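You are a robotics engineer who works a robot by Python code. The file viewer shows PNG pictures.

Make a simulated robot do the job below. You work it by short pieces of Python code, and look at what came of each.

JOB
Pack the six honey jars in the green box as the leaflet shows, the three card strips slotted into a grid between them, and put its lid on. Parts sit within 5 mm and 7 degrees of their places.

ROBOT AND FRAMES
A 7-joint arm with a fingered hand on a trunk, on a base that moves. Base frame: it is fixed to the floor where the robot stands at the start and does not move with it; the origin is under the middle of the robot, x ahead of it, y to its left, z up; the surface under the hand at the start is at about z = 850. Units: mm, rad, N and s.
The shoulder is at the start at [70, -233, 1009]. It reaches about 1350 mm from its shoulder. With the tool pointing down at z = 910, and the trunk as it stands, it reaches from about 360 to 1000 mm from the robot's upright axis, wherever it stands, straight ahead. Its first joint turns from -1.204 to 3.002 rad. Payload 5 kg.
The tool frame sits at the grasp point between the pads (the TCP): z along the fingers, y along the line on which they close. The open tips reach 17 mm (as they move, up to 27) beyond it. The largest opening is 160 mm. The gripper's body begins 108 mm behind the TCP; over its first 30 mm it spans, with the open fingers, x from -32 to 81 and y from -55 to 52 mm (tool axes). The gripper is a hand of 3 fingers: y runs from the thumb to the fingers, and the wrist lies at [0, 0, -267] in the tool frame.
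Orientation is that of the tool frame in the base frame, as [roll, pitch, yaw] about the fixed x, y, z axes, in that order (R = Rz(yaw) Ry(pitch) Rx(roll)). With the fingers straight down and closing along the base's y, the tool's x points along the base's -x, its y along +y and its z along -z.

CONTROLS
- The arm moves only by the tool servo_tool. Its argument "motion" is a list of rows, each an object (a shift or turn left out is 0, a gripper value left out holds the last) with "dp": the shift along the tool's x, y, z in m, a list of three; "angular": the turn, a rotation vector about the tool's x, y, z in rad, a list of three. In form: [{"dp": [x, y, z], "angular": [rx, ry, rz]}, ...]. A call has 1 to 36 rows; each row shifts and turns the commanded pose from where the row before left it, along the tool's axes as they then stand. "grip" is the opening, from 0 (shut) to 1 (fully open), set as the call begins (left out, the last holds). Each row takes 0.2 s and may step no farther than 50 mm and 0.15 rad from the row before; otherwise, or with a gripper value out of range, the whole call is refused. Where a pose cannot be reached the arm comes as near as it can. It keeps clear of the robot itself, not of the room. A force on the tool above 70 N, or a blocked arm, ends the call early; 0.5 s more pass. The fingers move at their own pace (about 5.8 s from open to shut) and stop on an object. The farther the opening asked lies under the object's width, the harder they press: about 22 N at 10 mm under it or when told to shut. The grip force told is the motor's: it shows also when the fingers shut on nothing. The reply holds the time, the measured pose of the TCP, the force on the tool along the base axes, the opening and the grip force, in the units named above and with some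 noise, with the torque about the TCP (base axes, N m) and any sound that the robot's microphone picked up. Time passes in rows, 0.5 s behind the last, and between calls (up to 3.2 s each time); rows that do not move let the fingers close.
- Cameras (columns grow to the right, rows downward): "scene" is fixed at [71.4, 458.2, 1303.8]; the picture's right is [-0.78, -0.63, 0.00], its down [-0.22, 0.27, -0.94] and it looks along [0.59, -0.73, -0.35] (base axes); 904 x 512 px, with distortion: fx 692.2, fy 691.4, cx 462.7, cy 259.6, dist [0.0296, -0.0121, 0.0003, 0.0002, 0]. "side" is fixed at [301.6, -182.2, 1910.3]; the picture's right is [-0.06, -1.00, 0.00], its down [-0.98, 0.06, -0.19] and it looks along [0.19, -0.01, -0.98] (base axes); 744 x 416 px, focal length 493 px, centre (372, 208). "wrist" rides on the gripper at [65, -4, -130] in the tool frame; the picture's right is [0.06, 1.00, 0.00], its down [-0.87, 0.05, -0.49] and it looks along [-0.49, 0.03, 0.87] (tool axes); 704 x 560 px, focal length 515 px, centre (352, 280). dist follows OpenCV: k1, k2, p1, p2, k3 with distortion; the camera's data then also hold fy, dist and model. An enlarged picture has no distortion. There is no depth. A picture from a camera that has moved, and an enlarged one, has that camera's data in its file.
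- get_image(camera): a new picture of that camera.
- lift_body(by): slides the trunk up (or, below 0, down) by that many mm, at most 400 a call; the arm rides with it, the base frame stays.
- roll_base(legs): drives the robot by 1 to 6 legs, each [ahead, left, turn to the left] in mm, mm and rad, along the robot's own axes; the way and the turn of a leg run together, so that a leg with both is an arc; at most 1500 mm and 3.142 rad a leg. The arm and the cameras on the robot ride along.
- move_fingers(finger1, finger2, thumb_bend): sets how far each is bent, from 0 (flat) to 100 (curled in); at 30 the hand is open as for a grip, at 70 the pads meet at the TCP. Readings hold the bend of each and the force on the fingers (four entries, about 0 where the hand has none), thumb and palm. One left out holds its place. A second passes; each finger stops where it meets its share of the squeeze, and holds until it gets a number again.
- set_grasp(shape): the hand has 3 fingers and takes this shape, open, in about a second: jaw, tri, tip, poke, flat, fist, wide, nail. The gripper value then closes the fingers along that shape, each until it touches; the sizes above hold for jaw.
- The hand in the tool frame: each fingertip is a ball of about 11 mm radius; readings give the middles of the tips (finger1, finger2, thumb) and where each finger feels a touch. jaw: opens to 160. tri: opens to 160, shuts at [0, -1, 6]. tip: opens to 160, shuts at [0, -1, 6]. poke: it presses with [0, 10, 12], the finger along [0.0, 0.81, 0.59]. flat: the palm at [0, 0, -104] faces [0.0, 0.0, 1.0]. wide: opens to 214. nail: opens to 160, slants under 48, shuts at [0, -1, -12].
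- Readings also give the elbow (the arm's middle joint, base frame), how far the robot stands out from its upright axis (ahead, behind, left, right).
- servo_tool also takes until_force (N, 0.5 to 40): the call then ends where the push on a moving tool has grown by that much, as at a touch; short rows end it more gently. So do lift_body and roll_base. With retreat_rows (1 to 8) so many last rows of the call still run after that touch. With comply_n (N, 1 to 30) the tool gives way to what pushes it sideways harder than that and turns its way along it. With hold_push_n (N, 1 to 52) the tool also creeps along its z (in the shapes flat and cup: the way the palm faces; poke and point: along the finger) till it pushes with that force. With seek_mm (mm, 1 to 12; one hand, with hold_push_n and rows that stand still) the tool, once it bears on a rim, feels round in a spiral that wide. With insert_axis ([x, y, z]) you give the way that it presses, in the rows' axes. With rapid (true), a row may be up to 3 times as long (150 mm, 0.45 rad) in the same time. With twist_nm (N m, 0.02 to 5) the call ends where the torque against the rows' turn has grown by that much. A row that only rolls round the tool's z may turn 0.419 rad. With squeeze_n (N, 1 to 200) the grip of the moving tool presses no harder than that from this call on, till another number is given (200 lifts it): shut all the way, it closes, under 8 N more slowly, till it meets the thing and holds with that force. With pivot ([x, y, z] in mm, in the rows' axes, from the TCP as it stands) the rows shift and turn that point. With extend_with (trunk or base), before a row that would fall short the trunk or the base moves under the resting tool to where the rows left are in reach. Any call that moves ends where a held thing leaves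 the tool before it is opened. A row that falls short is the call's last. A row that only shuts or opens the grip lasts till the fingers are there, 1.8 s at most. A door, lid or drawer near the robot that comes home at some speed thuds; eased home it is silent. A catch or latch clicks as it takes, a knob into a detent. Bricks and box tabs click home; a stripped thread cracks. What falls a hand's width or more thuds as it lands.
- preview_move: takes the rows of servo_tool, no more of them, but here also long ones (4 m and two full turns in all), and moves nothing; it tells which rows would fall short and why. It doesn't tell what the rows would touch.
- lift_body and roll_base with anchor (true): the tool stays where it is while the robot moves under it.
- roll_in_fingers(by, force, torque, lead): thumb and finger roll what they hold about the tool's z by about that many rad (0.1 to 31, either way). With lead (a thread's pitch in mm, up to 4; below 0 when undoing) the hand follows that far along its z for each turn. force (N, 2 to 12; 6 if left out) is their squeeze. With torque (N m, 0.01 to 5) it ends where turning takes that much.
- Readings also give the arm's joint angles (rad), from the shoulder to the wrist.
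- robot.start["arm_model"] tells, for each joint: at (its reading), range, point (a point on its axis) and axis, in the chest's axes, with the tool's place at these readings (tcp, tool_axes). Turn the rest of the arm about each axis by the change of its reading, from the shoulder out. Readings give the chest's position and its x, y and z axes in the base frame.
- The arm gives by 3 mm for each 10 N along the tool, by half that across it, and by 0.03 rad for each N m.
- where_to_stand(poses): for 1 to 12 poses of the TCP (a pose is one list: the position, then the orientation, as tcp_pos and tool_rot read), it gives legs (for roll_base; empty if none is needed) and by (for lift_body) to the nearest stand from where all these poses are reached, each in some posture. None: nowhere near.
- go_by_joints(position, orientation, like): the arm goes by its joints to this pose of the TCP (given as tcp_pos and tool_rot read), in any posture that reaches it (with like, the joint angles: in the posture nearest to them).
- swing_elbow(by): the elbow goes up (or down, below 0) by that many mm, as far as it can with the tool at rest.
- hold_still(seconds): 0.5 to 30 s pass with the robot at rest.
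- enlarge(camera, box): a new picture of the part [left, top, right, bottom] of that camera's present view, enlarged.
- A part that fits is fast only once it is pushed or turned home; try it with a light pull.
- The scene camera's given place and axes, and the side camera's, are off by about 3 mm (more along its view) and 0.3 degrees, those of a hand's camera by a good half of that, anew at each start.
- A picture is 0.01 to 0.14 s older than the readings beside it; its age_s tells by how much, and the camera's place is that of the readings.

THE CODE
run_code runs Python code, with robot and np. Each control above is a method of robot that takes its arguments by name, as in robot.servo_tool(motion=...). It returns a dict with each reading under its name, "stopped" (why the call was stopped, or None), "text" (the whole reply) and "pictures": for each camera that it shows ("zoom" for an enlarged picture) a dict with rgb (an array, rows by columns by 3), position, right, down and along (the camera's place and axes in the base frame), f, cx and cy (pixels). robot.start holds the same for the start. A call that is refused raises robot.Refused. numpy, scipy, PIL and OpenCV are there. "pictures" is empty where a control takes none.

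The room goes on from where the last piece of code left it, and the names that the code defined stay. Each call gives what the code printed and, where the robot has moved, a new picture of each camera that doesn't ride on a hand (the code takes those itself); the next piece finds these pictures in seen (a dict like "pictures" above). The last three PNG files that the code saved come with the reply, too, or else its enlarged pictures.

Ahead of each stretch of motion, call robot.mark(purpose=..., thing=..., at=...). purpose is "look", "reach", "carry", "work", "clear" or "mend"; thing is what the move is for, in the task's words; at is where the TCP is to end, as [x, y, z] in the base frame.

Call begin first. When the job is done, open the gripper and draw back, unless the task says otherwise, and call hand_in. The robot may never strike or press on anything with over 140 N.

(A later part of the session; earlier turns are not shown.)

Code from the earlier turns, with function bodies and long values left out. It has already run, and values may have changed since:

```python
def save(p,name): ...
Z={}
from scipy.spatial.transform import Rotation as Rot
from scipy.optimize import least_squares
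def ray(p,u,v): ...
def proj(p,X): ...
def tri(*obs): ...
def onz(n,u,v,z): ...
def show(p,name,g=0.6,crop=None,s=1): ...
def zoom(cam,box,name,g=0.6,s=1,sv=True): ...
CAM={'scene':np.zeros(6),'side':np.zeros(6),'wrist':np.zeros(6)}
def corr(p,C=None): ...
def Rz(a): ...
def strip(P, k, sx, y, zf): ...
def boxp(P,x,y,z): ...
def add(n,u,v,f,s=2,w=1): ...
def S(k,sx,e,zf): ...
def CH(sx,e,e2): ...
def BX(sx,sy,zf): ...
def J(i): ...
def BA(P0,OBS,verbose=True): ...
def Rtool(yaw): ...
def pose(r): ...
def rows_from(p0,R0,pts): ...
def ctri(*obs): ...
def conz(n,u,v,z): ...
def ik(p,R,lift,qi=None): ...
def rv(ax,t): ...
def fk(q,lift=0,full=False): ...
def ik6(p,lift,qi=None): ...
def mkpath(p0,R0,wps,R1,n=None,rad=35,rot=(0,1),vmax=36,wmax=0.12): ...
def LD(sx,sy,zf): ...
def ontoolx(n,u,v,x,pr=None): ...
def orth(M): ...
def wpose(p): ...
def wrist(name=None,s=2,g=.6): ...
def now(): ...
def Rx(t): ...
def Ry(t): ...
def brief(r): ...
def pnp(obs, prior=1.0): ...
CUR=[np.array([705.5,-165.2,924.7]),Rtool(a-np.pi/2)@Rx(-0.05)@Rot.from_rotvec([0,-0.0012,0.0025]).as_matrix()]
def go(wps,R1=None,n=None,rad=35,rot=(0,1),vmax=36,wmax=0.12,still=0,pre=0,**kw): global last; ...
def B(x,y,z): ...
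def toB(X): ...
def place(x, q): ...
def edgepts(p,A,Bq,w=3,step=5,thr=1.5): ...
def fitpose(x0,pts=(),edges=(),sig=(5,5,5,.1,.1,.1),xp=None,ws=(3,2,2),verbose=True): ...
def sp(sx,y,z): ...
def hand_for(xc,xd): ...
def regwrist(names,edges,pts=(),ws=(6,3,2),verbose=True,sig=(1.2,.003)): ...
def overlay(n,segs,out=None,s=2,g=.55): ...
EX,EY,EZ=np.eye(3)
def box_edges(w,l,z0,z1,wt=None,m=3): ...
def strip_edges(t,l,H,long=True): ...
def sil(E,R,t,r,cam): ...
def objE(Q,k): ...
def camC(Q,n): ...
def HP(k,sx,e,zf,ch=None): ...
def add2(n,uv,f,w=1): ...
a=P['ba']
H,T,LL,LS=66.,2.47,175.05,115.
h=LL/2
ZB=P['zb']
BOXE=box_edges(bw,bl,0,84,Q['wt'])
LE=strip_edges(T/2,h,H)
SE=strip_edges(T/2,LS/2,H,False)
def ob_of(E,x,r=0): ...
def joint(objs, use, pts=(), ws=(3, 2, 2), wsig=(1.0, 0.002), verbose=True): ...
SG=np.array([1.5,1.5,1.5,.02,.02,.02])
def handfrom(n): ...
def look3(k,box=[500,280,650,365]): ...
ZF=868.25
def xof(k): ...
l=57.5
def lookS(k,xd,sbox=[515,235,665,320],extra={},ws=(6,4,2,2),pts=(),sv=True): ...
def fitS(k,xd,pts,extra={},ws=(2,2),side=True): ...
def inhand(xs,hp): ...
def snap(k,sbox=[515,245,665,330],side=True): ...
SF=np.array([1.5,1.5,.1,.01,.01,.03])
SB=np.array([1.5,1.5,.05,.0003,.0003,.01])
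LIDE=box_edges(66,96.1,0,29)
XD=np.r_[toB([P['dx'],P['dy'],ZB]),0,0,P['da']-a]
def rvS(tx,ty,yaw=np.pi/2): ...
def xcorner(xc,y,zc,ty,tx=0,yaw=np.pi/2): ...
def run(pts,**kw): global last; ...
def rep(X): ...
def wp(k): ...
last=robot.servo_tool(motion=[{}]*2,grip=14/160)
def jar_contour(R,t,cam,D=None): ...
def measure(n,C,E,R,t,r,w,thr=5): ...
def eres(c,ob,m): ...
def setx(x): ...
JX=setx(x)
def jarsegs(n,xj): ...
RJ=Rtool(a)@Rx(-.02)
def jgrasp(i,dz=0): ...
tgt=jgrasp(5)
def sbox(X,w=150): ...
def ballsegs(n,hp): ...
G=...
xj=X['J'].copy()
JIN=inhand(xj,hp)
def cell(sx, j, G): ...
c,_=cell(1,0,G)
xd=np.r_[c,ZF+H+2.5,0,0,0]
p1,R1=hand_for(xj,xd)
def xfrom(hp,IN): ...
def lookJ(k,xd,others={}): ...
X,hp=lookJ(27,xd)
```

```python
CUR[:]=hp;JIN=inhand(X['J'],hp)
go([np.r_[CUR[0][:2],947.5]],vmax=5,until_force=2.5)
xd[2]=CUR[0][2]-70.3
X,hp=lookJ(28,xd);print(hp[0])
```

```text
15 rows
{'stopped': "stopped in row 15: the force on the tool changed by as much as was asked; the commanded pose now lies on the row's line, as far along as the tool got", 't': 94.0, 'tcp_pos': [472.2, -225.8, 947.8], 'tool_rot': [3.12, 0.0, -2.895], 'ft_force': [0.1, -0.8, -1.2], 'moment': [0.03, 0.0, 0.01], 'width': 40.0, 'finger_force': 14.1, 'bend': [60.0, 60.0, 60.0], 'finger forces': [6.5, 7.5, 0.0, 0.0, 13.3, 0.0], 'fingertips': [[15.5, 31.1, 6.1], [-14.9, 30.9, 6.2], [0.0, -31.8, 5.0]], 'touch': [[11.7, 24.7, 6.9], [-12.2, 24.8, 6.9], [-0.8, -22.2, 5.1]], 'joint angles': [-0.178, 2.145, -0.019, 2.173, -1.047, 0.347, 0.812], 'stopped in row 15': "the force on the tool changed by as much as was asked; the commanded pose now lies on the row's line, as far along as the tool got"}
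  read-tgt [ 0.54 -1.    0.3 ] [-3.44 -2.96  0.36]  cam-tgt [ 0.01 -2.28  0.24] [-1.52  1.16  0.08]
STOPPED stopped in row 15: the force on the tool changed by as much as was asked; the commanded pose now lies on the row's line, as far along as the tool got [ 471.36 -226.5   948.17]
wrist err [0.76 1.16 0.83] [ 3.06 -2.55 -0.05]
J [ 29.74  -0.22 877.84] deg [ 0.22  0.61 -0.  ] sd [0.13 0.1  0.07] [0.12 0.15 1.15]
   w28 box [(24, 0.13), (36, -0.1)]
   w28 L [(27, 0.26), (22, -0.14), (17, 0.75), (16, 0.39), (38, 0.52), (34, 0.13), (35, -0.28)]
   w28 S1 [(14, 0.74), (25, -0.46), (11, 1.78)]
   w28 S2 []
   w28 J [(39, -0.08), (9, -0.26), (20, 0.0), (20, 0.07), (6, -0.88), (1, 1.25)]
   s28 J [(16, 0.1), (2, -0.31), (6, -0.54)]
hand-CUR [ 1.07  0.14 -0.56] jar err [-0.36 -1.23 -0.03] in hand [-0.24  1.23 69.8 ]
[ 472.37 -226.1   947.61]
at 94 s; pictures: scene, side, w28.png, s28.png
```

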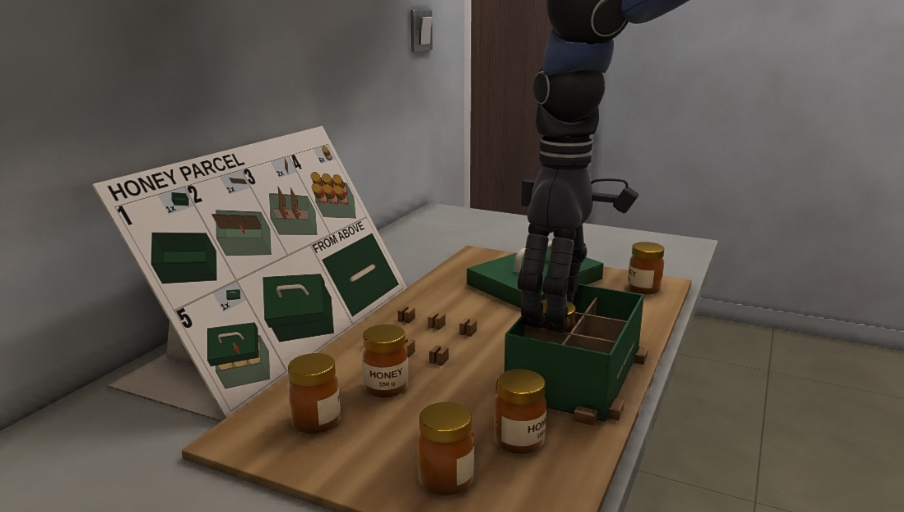

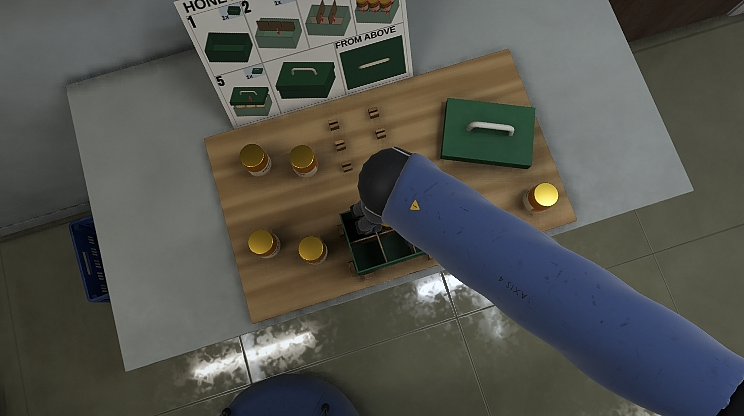

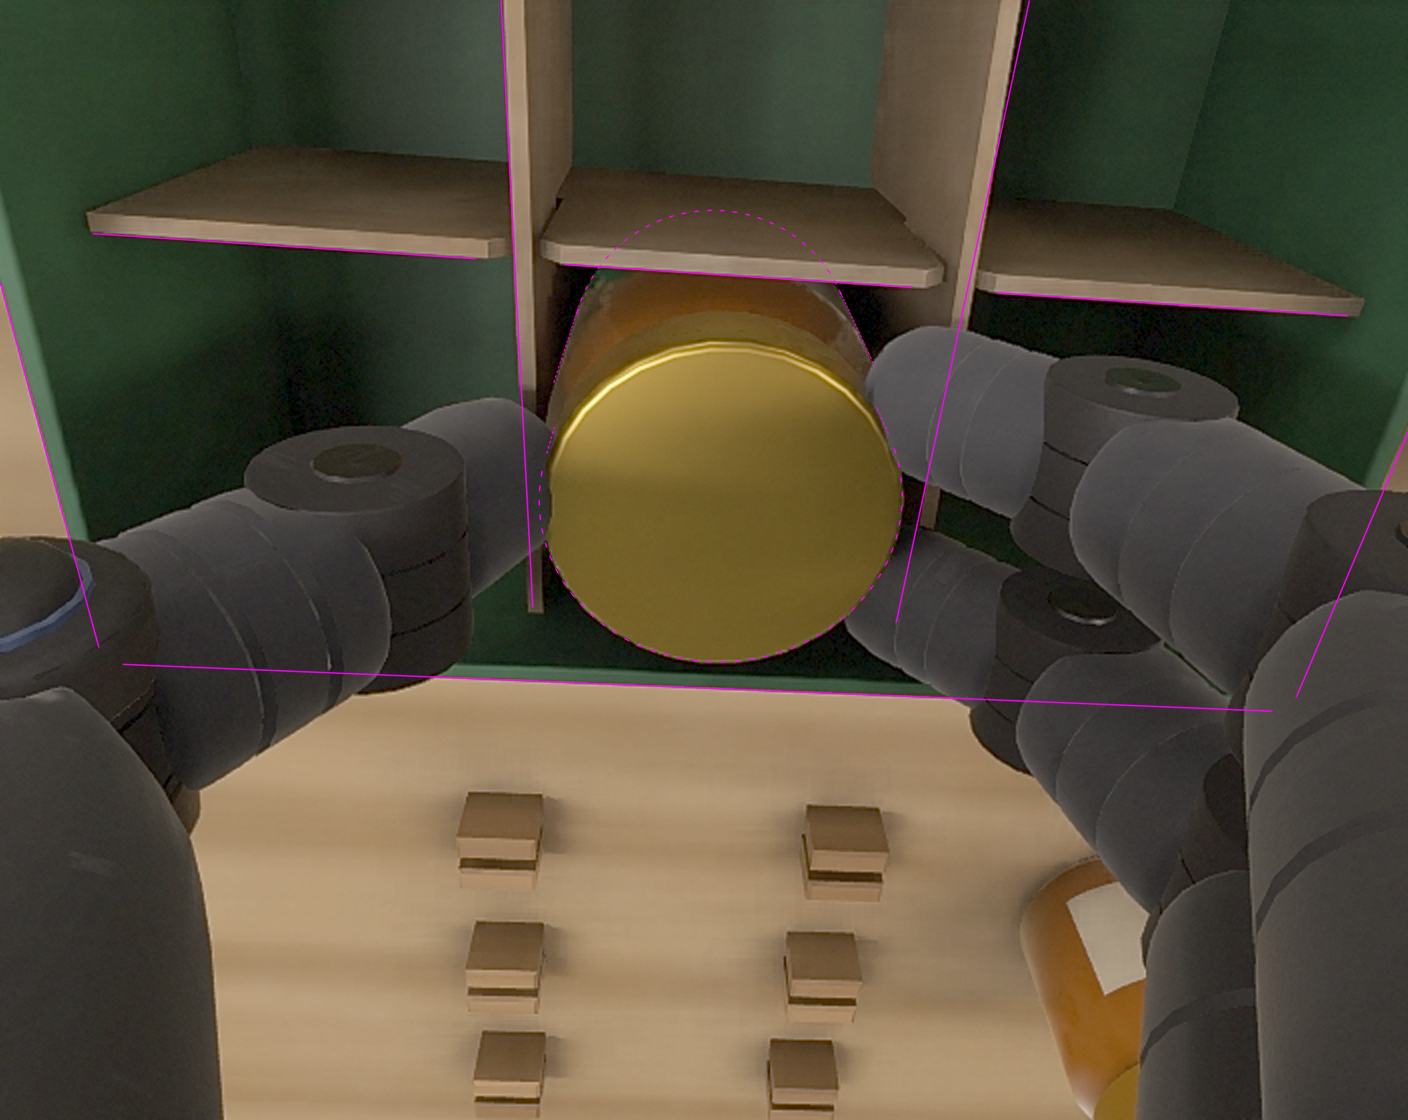

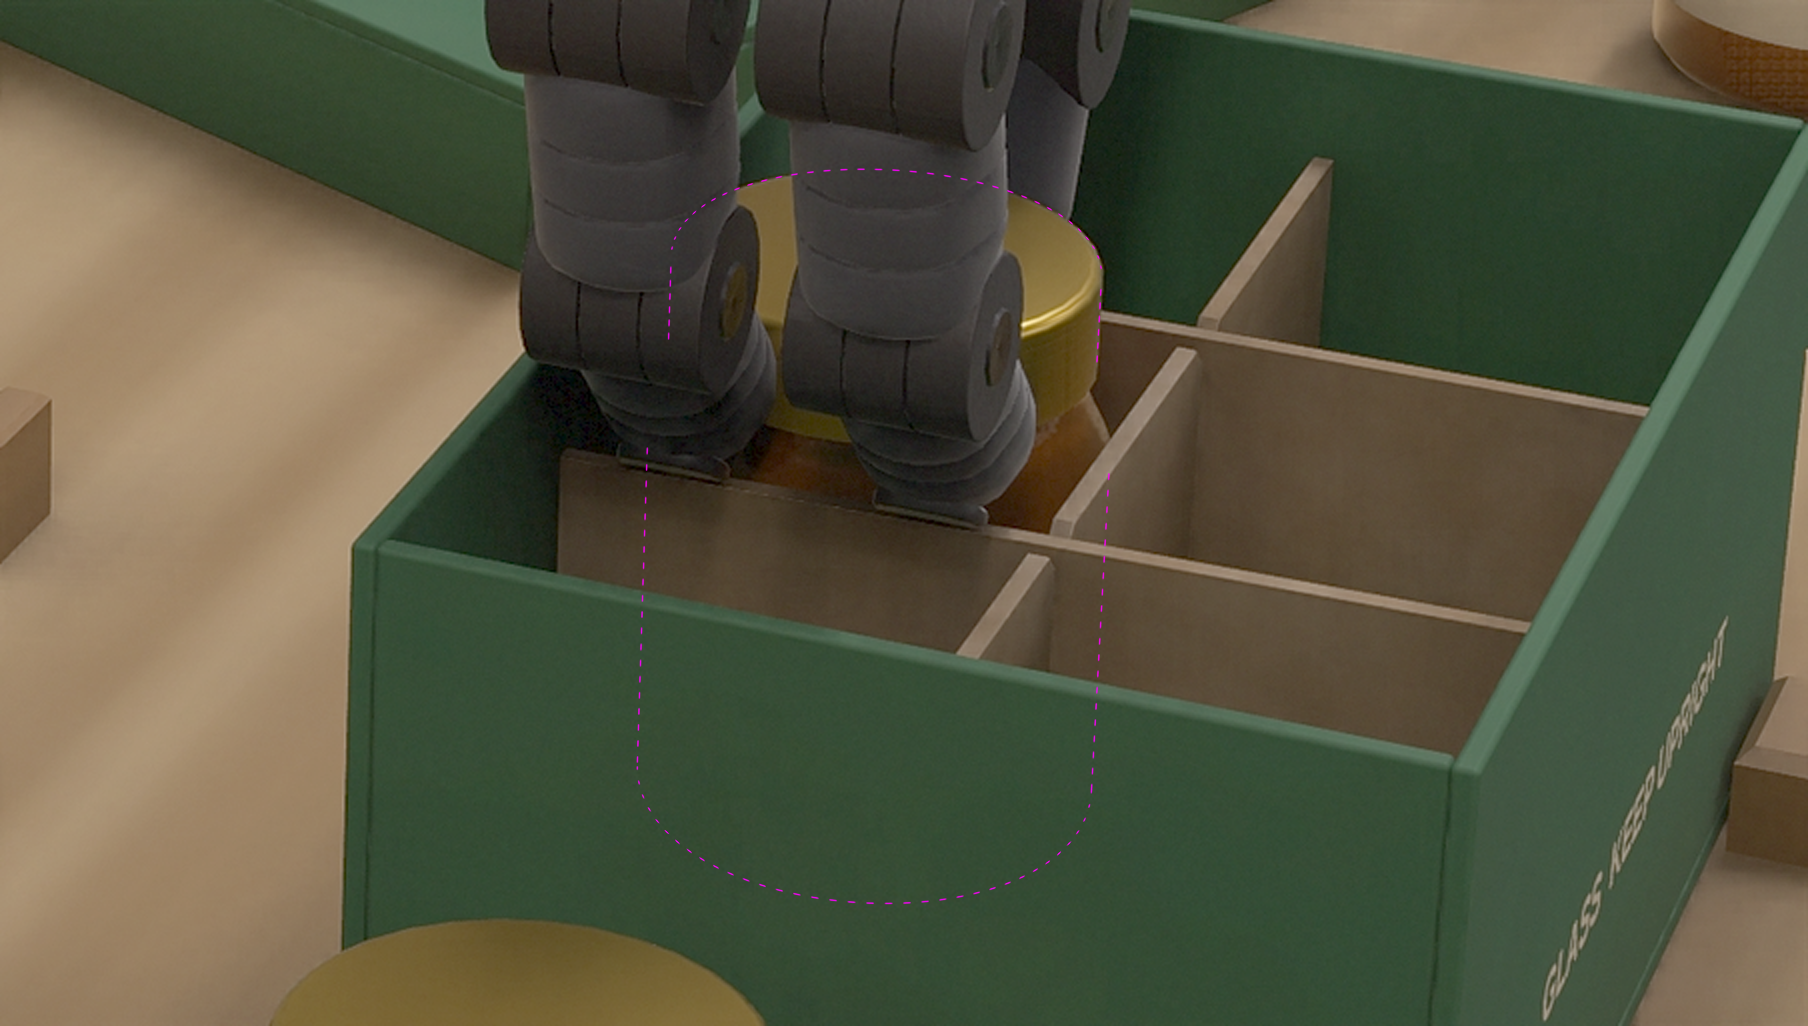

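```python
CUR[:]=hp
def release():
    global last
    robot.mark(purpose='clear',thing='honey jar',at=(CUR[0]+[0,0,30]).tolist())
    last=robot.servo_tool(motion=[{}]*2,grip=49/160);brief(last);CUR[0]=CUR[0]+[0,0,.5]
def reachJ(i,k,dz=-1.0,R=None):
    R=RJ if R is None else R
    tgt=B(JX[i][0],JX[i][1],ZB+73.3+dz)-np.r_[(R@[-.3,2.2,0])[:2],0]
    robot.mark(purpose='reach',thing='honey jar',at=tgt.tolist())
    go([np.r_[CUR[0][:2],998],np.r_[tgt[:2],995],tgt],R,rad=[25,30],vmax=26,rot=(.15,.8),grip=62/160)
    w='w%d'%k;wrist(w);p=Z[w];pc,Rc=wpose(p);p['position']=np.array(p['position'])+(CUR[0]-pc)/2
    joint({'J':('jar',JX[i],None,0)},[(w,'J')],ws=(10,6,3,2))
    hp=handfrom(w);print('hand-tgt',Rz(a).T@(hp[0]-tgt),1000*Rz(a).T@Rot.from_matrix(hp[1]@CUR[1].T).as_rotvec())
    overlay(w,jarsegs(w,JX[i]));CUR[:]=hp
    return tgt
PLACED={}
def grid(k):
    t,s='t%d'%k,'s%d'%k
    zoom('side',[332,182,456,278],t,s=2);zoom('scene',[500,280,650,365],s,s=2)
    ob={'box':(BOXE,G['box'],SB,.55),'S2':(SE,G['S2'],SF,0),'L':(LE,np.r_[G['L'][:2],ZF,0,0,G['L'][5]],SF*[1,.5,1,.1,1,1],0),'S1':(SE,G['S1'],SF,0)}
    for kk,v in PLACED.items(): ob[kk]=('jar',v,np.array([1.5,1.5,1,.003,.003,.001]),0)
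    X=joint(ob,[(n,kk) for n in[s,t] for kk in ob],ws=(5,4,2,2),verbose=False)
    for kk in X:
        print(kk,X[kk][:3],np.degrees(X[kk][3:]))
        (G if kk in G else PLACED)[kk]=X[kk]
    segs=[]
    for kk in G:
        A,Bq,ok=sil(*ob_of(ob[kk][0],G[kk],ob[kk][3]),corr(Z[t])['position']);segs+=[[x,y] for x,y in zip(A[ok],Bq[ok]) if min(x[2],y[2])>930]
    for kk in PLACED: segs+=[q for q in jarsegs(t,PLACED[kk]) if q[0][2]>930]
    overlay(t,segs)
    print([(sx,j,)+cell(sx,j,G) for sx in(1,-1) for j in(-1,0,1)])
release();PLACED['j5']=np.r_[30,-.3,ZF,0,0,0]
tgt=reachJ(2,29);grid(29)
```

```text
{'stopped': None, 't': 95.5, 'tcp_pos': [472.2, -226.2, 948.2], 'tool_rot': [3.128, 0.0, -2.896], 'ft_force': [1.1, -1.6, 1.4], 'mean force': [-0.11, -0.79, 0.58], 'moment': [0.01, 0.01, 0.02], 'width': 47.8, 'finger_force': 0.1, 'bend': [58.0, 58.0, 58.0], 'finger forces': [1.8, 0.0, 0.0, 0.0, 0.0, 0.0], 'fingertips': [[15.5, 34.4, 7.0], [-15.4, 35.6, 5.7], [-0.4, -36.7, 5.5]], 'touch': [[21.3, 36.0, 16.3], None, None], 'joint angles': [-0.18, 2.147, -0.019, 2.175, -1.049, 0.344, 0.813]}
13 rows
{'stopped': None, 't': 98.4, 'tcp_pos': [417.2, -68.7, 935.8], 'tool_rot': [3.125, 0.009, -2.897], 'ft_force': [-0.3, -0.6, -0.3], 'moment': [-0.03, -0.02, 0.0], 'width': 60.7, 'finger_force': 0.1, 'bend': [54.0, 55.0, 55.0], 'finger forces': [0.1, 0.0, 0.0, 0.0, 0.0, 0.0], 'fingertips': [[14.6, 41.9, 5.6], [-15.7, 41.1, 5.3], [0.5, -42.7, 4.6]], 'joint angles': [-0.424, 2.29, 0.288, 2.367, -0.92, 0.272, 1.225]}
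  read-tgt [ 0.87  0.67 -0.77] [ 3.41 -8.99 -0.65]  cam-tgt [ 0.72  0.05 -0.31] [ 1.88 -8.72 -2.02]
wrist err [ 0.89 -0.53 -0.16] [-0.79 -0.13 -0.33]
   w29 J [(42, 0.05), (28, 0.06), (20, 0.24), (20, -0.31), (5, -0.46), (2, 0.03)]
hand-tgt [-0.13  0.78 -0.21] [-2.1  -9.57  2.06]
box [ -0.13   0.65 864.29] [-0.    0.01  0.28]
S2 [  0.2   34.36 868.27] [-0.3  -0.21 85.93]
L [ -0.48   1.22 868.22] [ 0.01  0.09 -0.88]
S1 [  0.17 -26.   869.61] [-0.06 -0.42 90.32]
j5 [ 29.58   1.29 868.3 ] [-0.28  0.18 -0.  ]
[(1, -1, array([ 29.32, -57.53]), array([58.72, 60.35])), (1, 0, array([29.63,  3.1 ]), array([57.51, 55.91])), (1, 1, array([29.94, 61.43]), array([56.3 , 55.74])), (-1, -1, array([-30.43, -57.84]), array([55.77, 60.31])), (-1, 0, array([-30.12,   5.07]), array([56.99, 60.5 ])), (-1, 1, array([-29.8 ,  63.41]), array([58.2 , 51.19]))]
at 98 s; pictures: scene, side, w29.png, s29.png, t29.png
```

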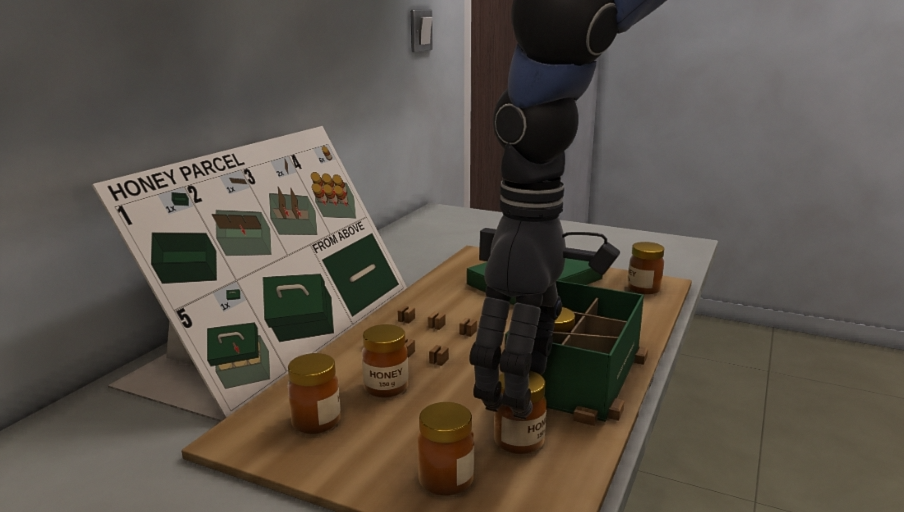

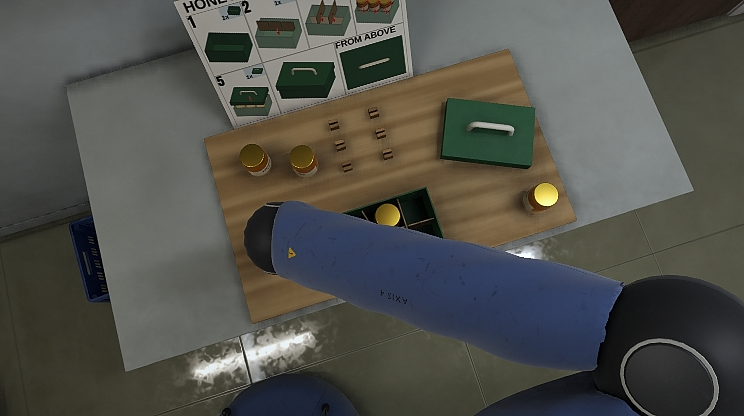

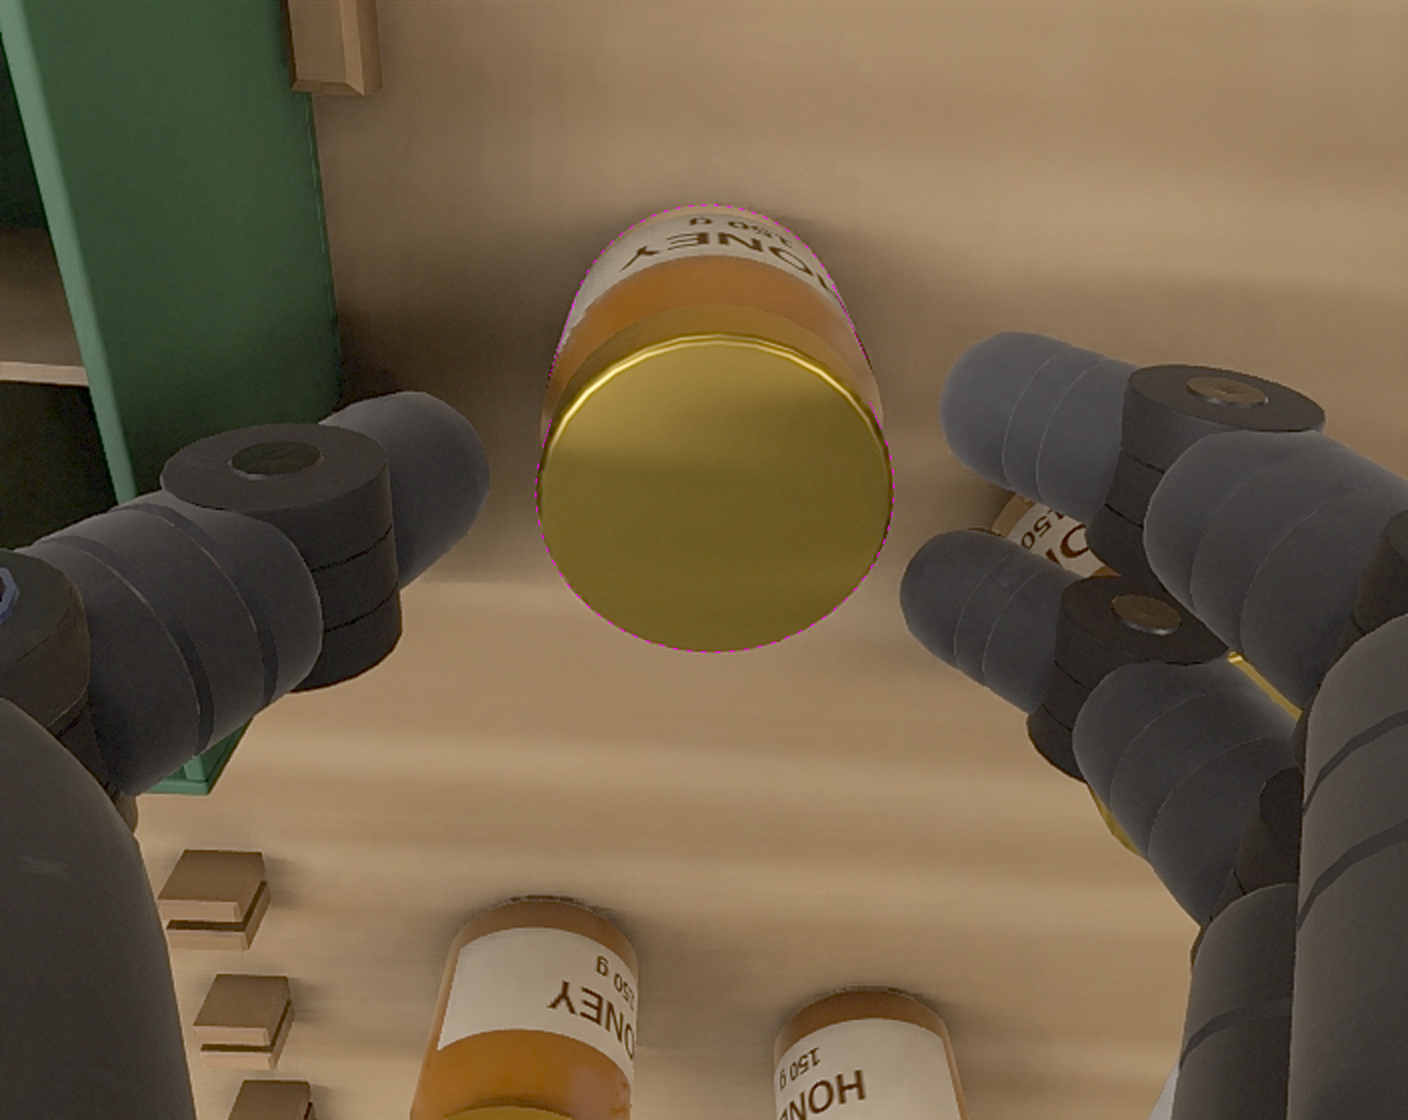

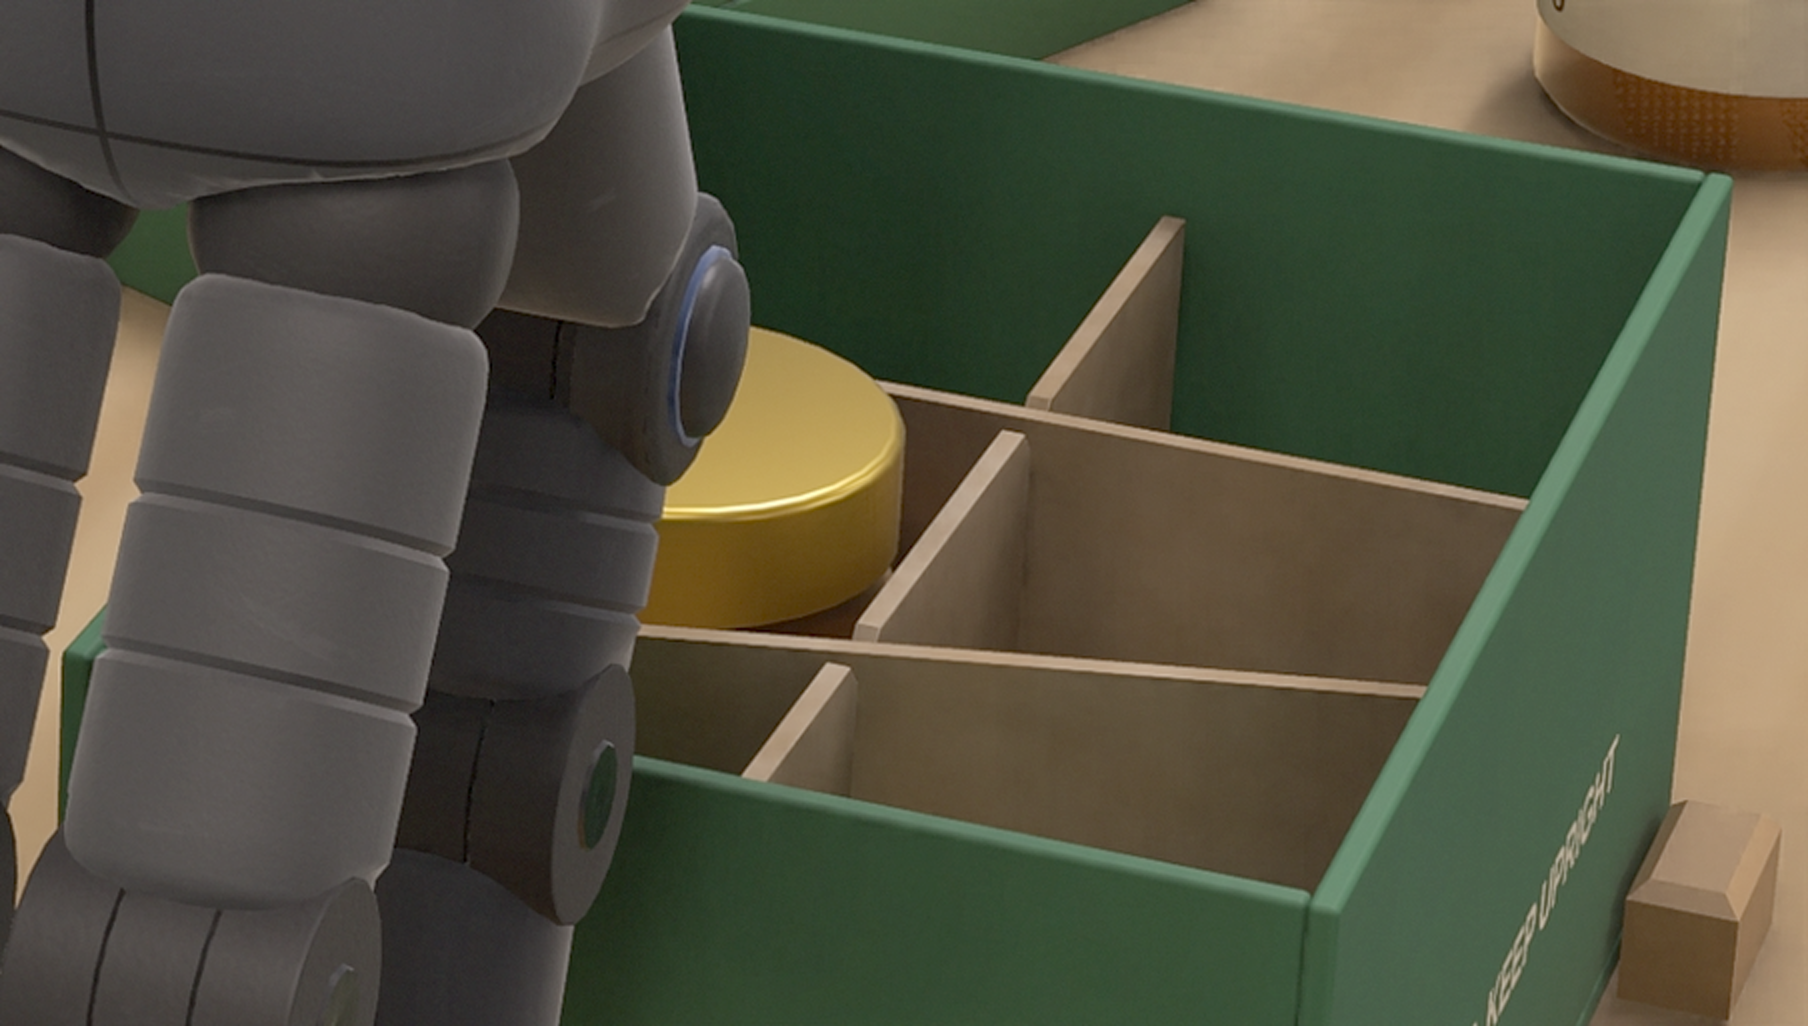

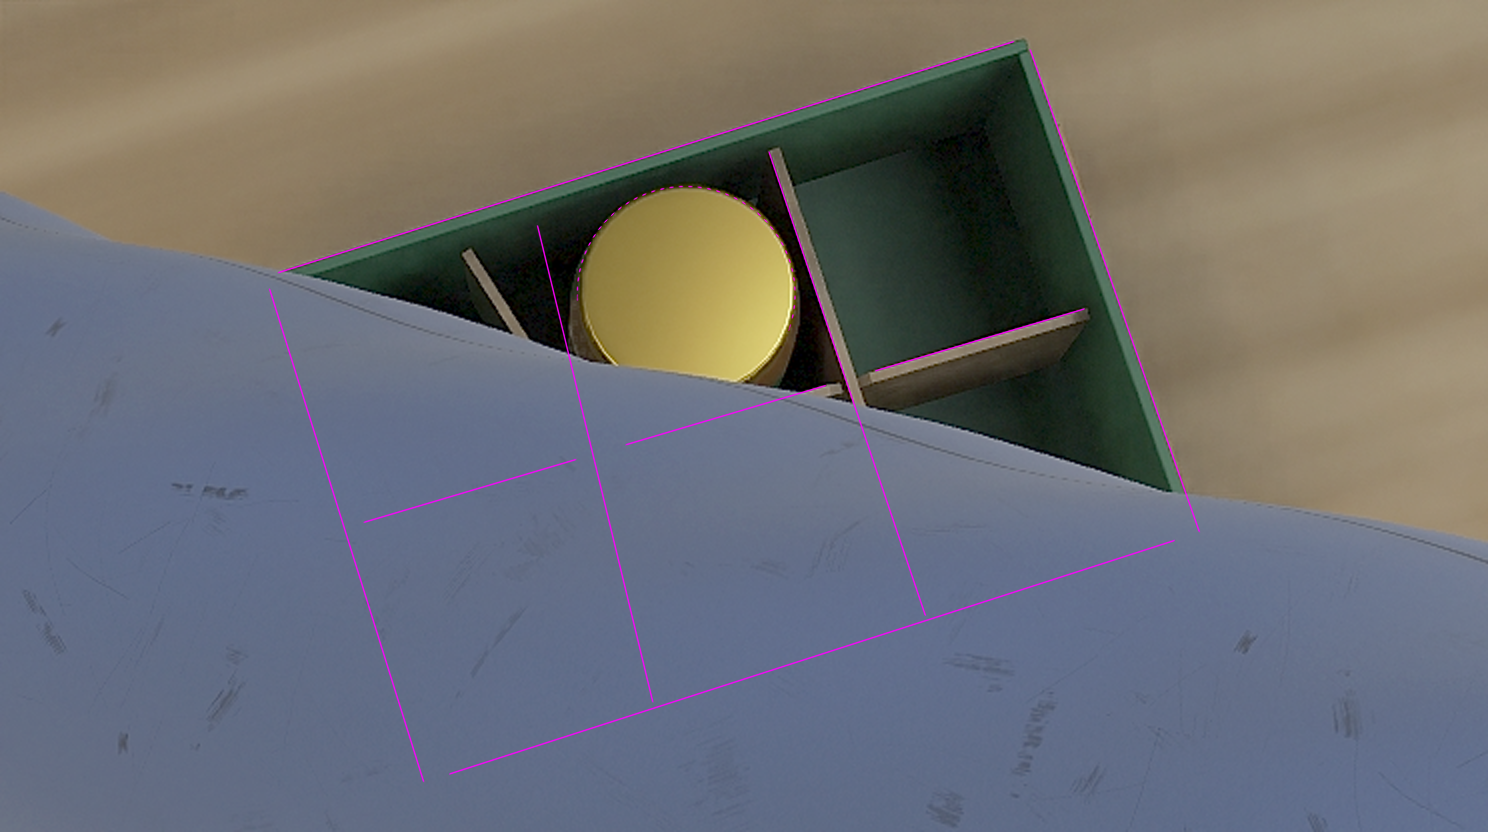

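```python
print(toB(conz('t29',467/2,251.5/2,ZF+H)),toB(conz('s29',640/2,625/2,ZF+H)),toB(conz('s29',1428/2,686/2,ZF+H)))
print(toB(conz('t29',773.5/2,149.5/2,ZF+H)),toB(conz('s29',880/2,379/2,ZF+H)),toB(conz('s29',1530/2,499/2,ZF+H)))
SF=np.array([1.5,1.5,.05,.006,.006,.03])
ob={'box':(BOXE,G['box'],SB,.55),'S2':(SE,np.r_[0,31.5,ZF,0,0,np.radians(104)],SF*[1,1,1,1,1,3],0),'L':(LE,G['L'],SF,0),'S1':(SE,np.r_[0,-29.5,ZF,0,0,np.radians(90.5)],SF,0)}
X=joint(ob,[(n,k) for n in['t29','s29'] for k in ob],pts=[('t29',(462,254),'S2',sp(1,-l,H)),('t29',(472,249),'S2',sp(-1,-l,H)),('t29',(768,151),'S1',sp(1,-l,H)),('t29',(1086,308),'L',sp(1,-h,H)),('s29',(828,662),'L',sp(1,34.9,H))],ws=(8,5,3,2,2))
def topsegs(X,keys): 
    out=[]
    for k in keys:
        L_=h if k=='L' else l
        out.append(place(X[k],[sp(1,L_,H),sp(-1,L_,H),sp(-1,-L_,H),sp(1,-L_,H),sp(1,L_,H)]))
    return out
overlay('s29',topsegs(X,['L','S1','S2']));overlay('t29',topsegs(X,['L','S1','S2']))
```

```text
[ 55.24  46.56 934.25] [ 20.7   36.32 934.25] [-53.74  16.23 934.25]
[ 56.86 -28.55 934.25] [ 15.71 -30.66 934.25] [-53.5  -30.56 934.25]
wrist err [0. 0. 0.] [0. 0. 0.]
box [ -0.8    3.48 865.58] deg [0.07 0.02 0.49] sd [0.03 0.09 0.05] [0.02 0.01 0.02]
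S2 [ -0.26  31.76 868.25] deg [ -0.04  -0.03 104.97] sd [0.3  0.33 0.05] [0.27 0.23 0.16]
L [ -0.48   1.36 868.22] deg [ 0.01  0.09 -0.89] sd [0.09 0.19 0.05] [0.08 0.08 0.04]
S1 [ -0.09 -26.63 869.7 ] deg [-0.43  0.4  89.79] sd [0.11 0.51 0.07] [0.36 0.23 0.22]
   t29 box [(47, 0.53), (75, -1.18)]
   t29 S2 [(11, 0.01)]
   t29 L [(13, -0.01), (21, -0.06)]
   t29 S1 [(24, -0.04)]
   s29 box [(75, 0.14), (8, -0.24), (60, -0.36), (52, -0.61), (8, 0.58), (15, -0.7), (48, -0.08)]
   s29 S2 [(23, 0.01), (57, -0.02)]
   s29 L [(20, -0.03), (21, -0.0), (22, -0.0), (15, -0.01)]
   s29 S1 [(23, 0.01), (52, 0.03), (7, 0.0)]
   pts [0.2, 0.4, 4.7, 1.0, 0.5]
at 98 s; pictures: s29.png, t29.png
```

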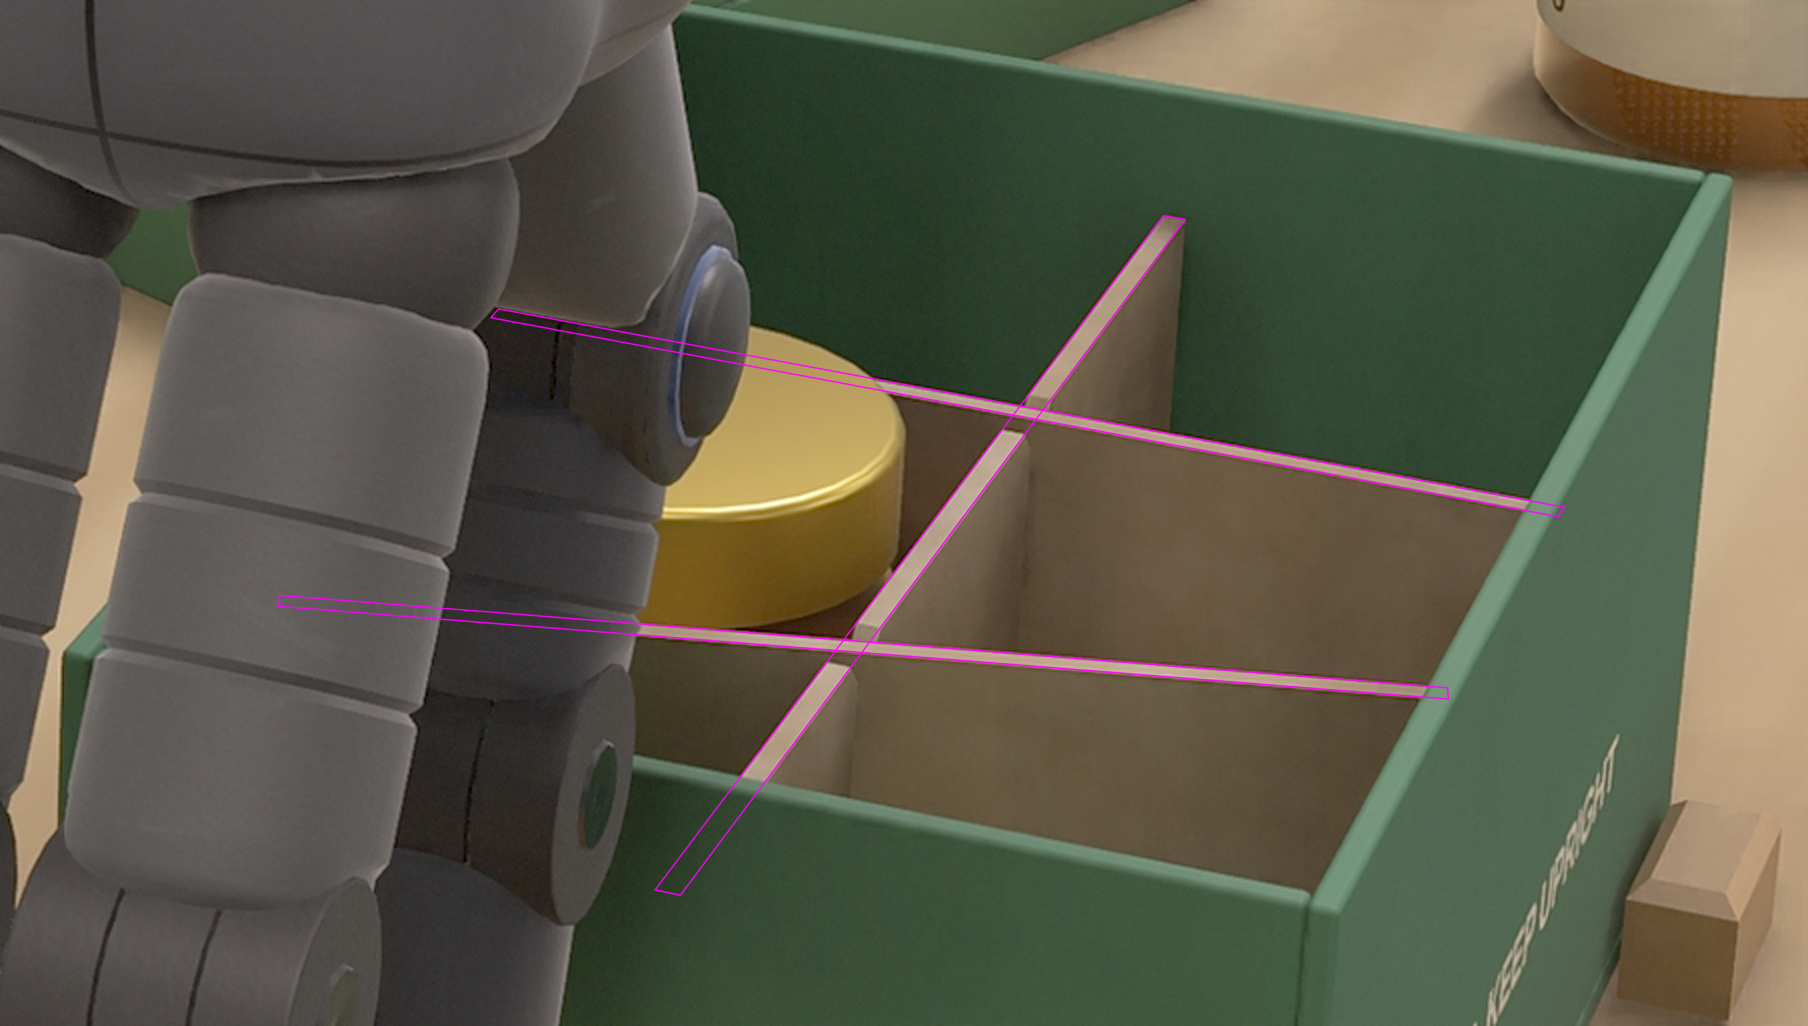

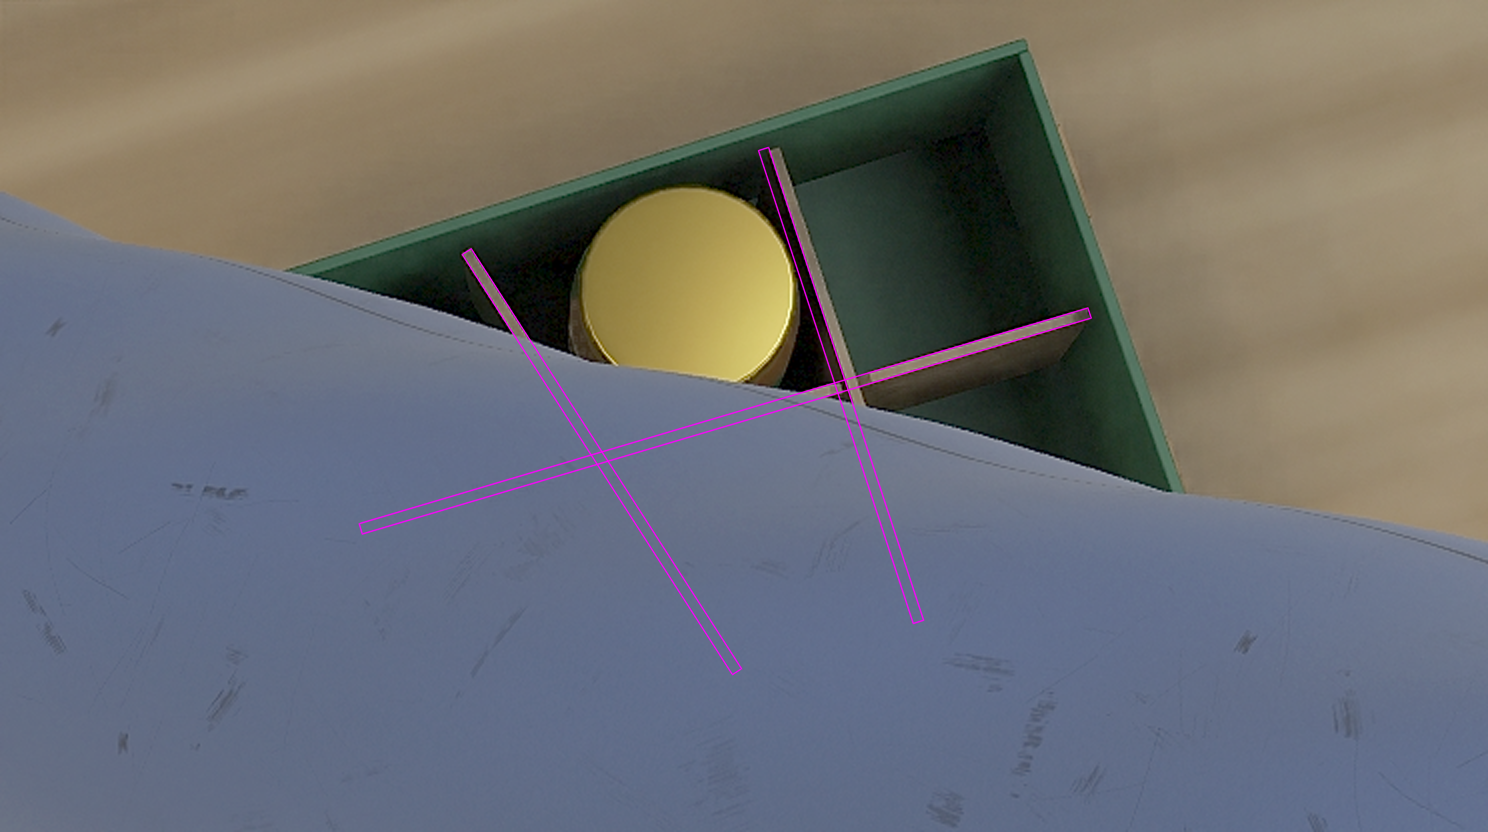

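```python
G['S2']=X['S2'];G['L']=X['L'];G['S1']=np.r_[-.5,-28.95,ZF,0,0,np.radians(90.4)]
_ls=least_squares if '_ls' not in globals() else _ls
import inspect
def joint(objs,use,pts=(),ws=(3,2,2),wsig=(1.,.002),verbose=True):
    free=[k for k in objs if objs[k][2] is not None];x=np.r_[np.zeros(6),np.concatenate([objs[k][1] for k in free]+[[]])];xp=x.copy()
    sig=np.r_[[wsig[0]]*3,[wsig[1]]*3,np.concatenate([objs[k][2] for k in free]+[[]])]
    def X(x,k): return x[6+6*free.index(k):12+6*free.index(k)] if k in free else np.array(objs[k][1],float)
    def CC(x): C=dict(CAM);C['wrist']=CAM['wrist']+x[:6];return C
    MS=[];names=set([u[0] for u in use]+[p[0] for p in pts])
    def res(x):
        C=CC(x);cc={n:corr(Z[n],C) for n in names}
        r=np.concatenate([eres(cc[n],ob_of(objs[k][0],X(x,k),objs[k][3]),m) for (n,k),m in zip(use,MS)]+[[]])
        r=np.sign(r)*2*np.sqrt(np.log1p((r/2)**2))
        return np.concatenate([r]+[(proj(cc[n],place(X(x,k),q)[0])-np.array(uv)/2)/.8 for n,uv,k,q in pts]+[(x-xp)/sig])
    if pts: x=least_squares(res,x,x_scale=sig).x
    for w in ws:
        MS=[measure(n,CC(x),*ob_of(objs[k][0],X(x,k),objs[k][3]),w) for n,k in use]
        o=least_squares(res,x,x_scale=sig,max_nfev=15);x=o.x
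    sd=np.sqrt(np.diag(np.linalg.pinv(o.jac.T@o.jac)))
    for n in names: Z[n]['C']=CC(x)
    if verbose:
        print('wrist err',x[:3],1000*x[3:6])
        for k in free: print(k,X(x,k)[:3],'deg',np.degrees(X(x,k)[3:]),'sd',X(sd,k)[:3],np.degrees(X(sd,k)[3:]))
        for (n,k),m in zip(use,MS):
            r=eres(corr(Z[n],CC(x)),ob_of(objs[k][0],X(x,k),objs[k][3]),m)/m[4];print('  ',n,k,[(int((m[0]==i).sum()),round(float(r[m[0]==i].mean()),2)) for i in np.unique(m[0])])
        if pts: print('   pts',[round(float(np.linalg.norm(proj(corr(Z[n],CC(x)),place(X(x,k),q)[0])-np.array(uv)/2)),1) for n,uv,k,q in pts])
    return {k:X(x,k).copy() for k in objs}
def closeJ(i,tgt):
    global JIN,last
    d=tgt-CUR[0]
    if np.linalg.norm(d)>1.0: go([tgt],n=1,still=4,grip=0,squeeze_n=14)
    else: last=robot.servo_tool(motion=[{}]*5,grip=0,squeeze_n=14);brief(last)
    assert 37<last['width']<44 and min(last['finger forces'][:2])>3
    ip,iR=inhand(JX[i],CUR);top=ip+iR@[0,0,73.3];JIN=(ip+[-.3-top[0],2.3-top[1],0],iR);print('cap top in hand',top)
closeJ(2,tgt)
PH=np.radians(12)
xd=np.r_[-30.2,-9,ZF+H+7.5,-PH,0,0]
p1,R1=hand_for(xfrom(CUR,JIN),xd)
robot.mark(purpose='carry',thing='honey jar',at=p1.tolist())
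go([np.r_[CUR[0][:2],1043],np.r_[(p1+Rz(a)@[6,0,0])[:2],1043],p1],R1,rad=[30,15],vmax=18,rot=(.45,.95))
X,hp=lookJ(30,xd,{'j5':('jar',PLACED['j5'],None,0)})
```

```text
{'stopped': None, 't': 100.6, 'tcp_pos': [417.2, -68.9, 935.6], 'tool_rot': [3.125, 0.01, -2.897], 'ft_force': [-0.1, -1.2, -0.5], 'mean force': [0.01, -0.14, -0.01], 'moment': [-0.01, -0.02, 0.0], 'width': 41.0, 'finger_force': 14.1, 'bend': [60.0, 60.0, 60.0], 'finger forces': [6.0, 6.4, 0.1, 0.0, 13.1, 0.1], 'fingertips': [[15.0, 31.4, 5.7], [-15.0, 31.0, 6.1], [-0.3, -31.5, 4.4]], 'touch': [[10.0, 23.8, 6.2], [-11.3, 23.7, 5.8], [-0.1, -22.4, 4.6]], 'joint angles': [-0.424, 2.29, 0.286, 2.367, -0.92, 0.272, 1.225]}
cap top in hand [-0.45  1.44 -1.18]
21 rows
{'stopped': None, 't': 105.3, 'tcp_pos': [412.1, -235.2, 1012.3], 'tool_rot': [-2.946, 0.008, -2.892], 'ft_force': [-1.0, 0.0, -1.6], 'moment': [0.04, -0.01, 0.0], 'width': 41.0, 'finger_force': 14.3, 'bend': [60.0, 60.0, 60.0], 'finger forces': [6.2, 6.6, 0.1, 0.1, 12.4, 0.0], 'fingertips': [[15.0, 31.4, 5.7], [-15.0, 31.0, 6.1], [-0.3, -31.5, 4.4]], 'touch': [[11.4, 23.9, 5.9], [-11.1, 24.4, 6.3], [0.0, -21.8, 4.5]], 'joint angles': [-0.065, 2.262, 0.012, 2.353, -1.176, 0.305, 0.942]}
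  read-tgt [-0.04 -0.71 -0.43] [ 4.02  0.63 -1.63]  cam-tgt [-1.13 -0.2   0.81] [ 1.01  1.48 -2.01]
wrist err [-1.1  -0.5  -0.56] [-0.16  1.12 -0.5 ]
J [-31.69 -10.02 942.46] deg [-11.71   0.42   0.06] sd [0.06 0.11 0.07] [0.13 0.15 1.14]
   w30 box [(24, 0.03), (58, 0.13), (16, 0.04), (12, 0.06), (70, 0.07), (62, 0.14), (17, -0.01)]
   w30 L [(9, 0.37), (10, -0.2)]
   w30 S1 [(6, -0.39)]
   w30 S2 [(14, -0.19), (10, 1.48)]
   w30 j5 [(27, 0.12), (3, -0.4)]
   w30 J [(36, -0.1), (19, -0.09), (18, 0.63), (20, -0.81), (4, -0.78), (4, 0.69)]
   s30 J [(11, 0.02), (32, 0.07), (17, 0.2), (20, -0.33), (3, -0.47)]
hand-CUR [-1.2  -0.88  0.84] jar err [-1.49 -1.02  0.71] in hand [ 0.59  0.89 72.26]
at 105 s; pictures: scene, side, w30.png, s30.png
```

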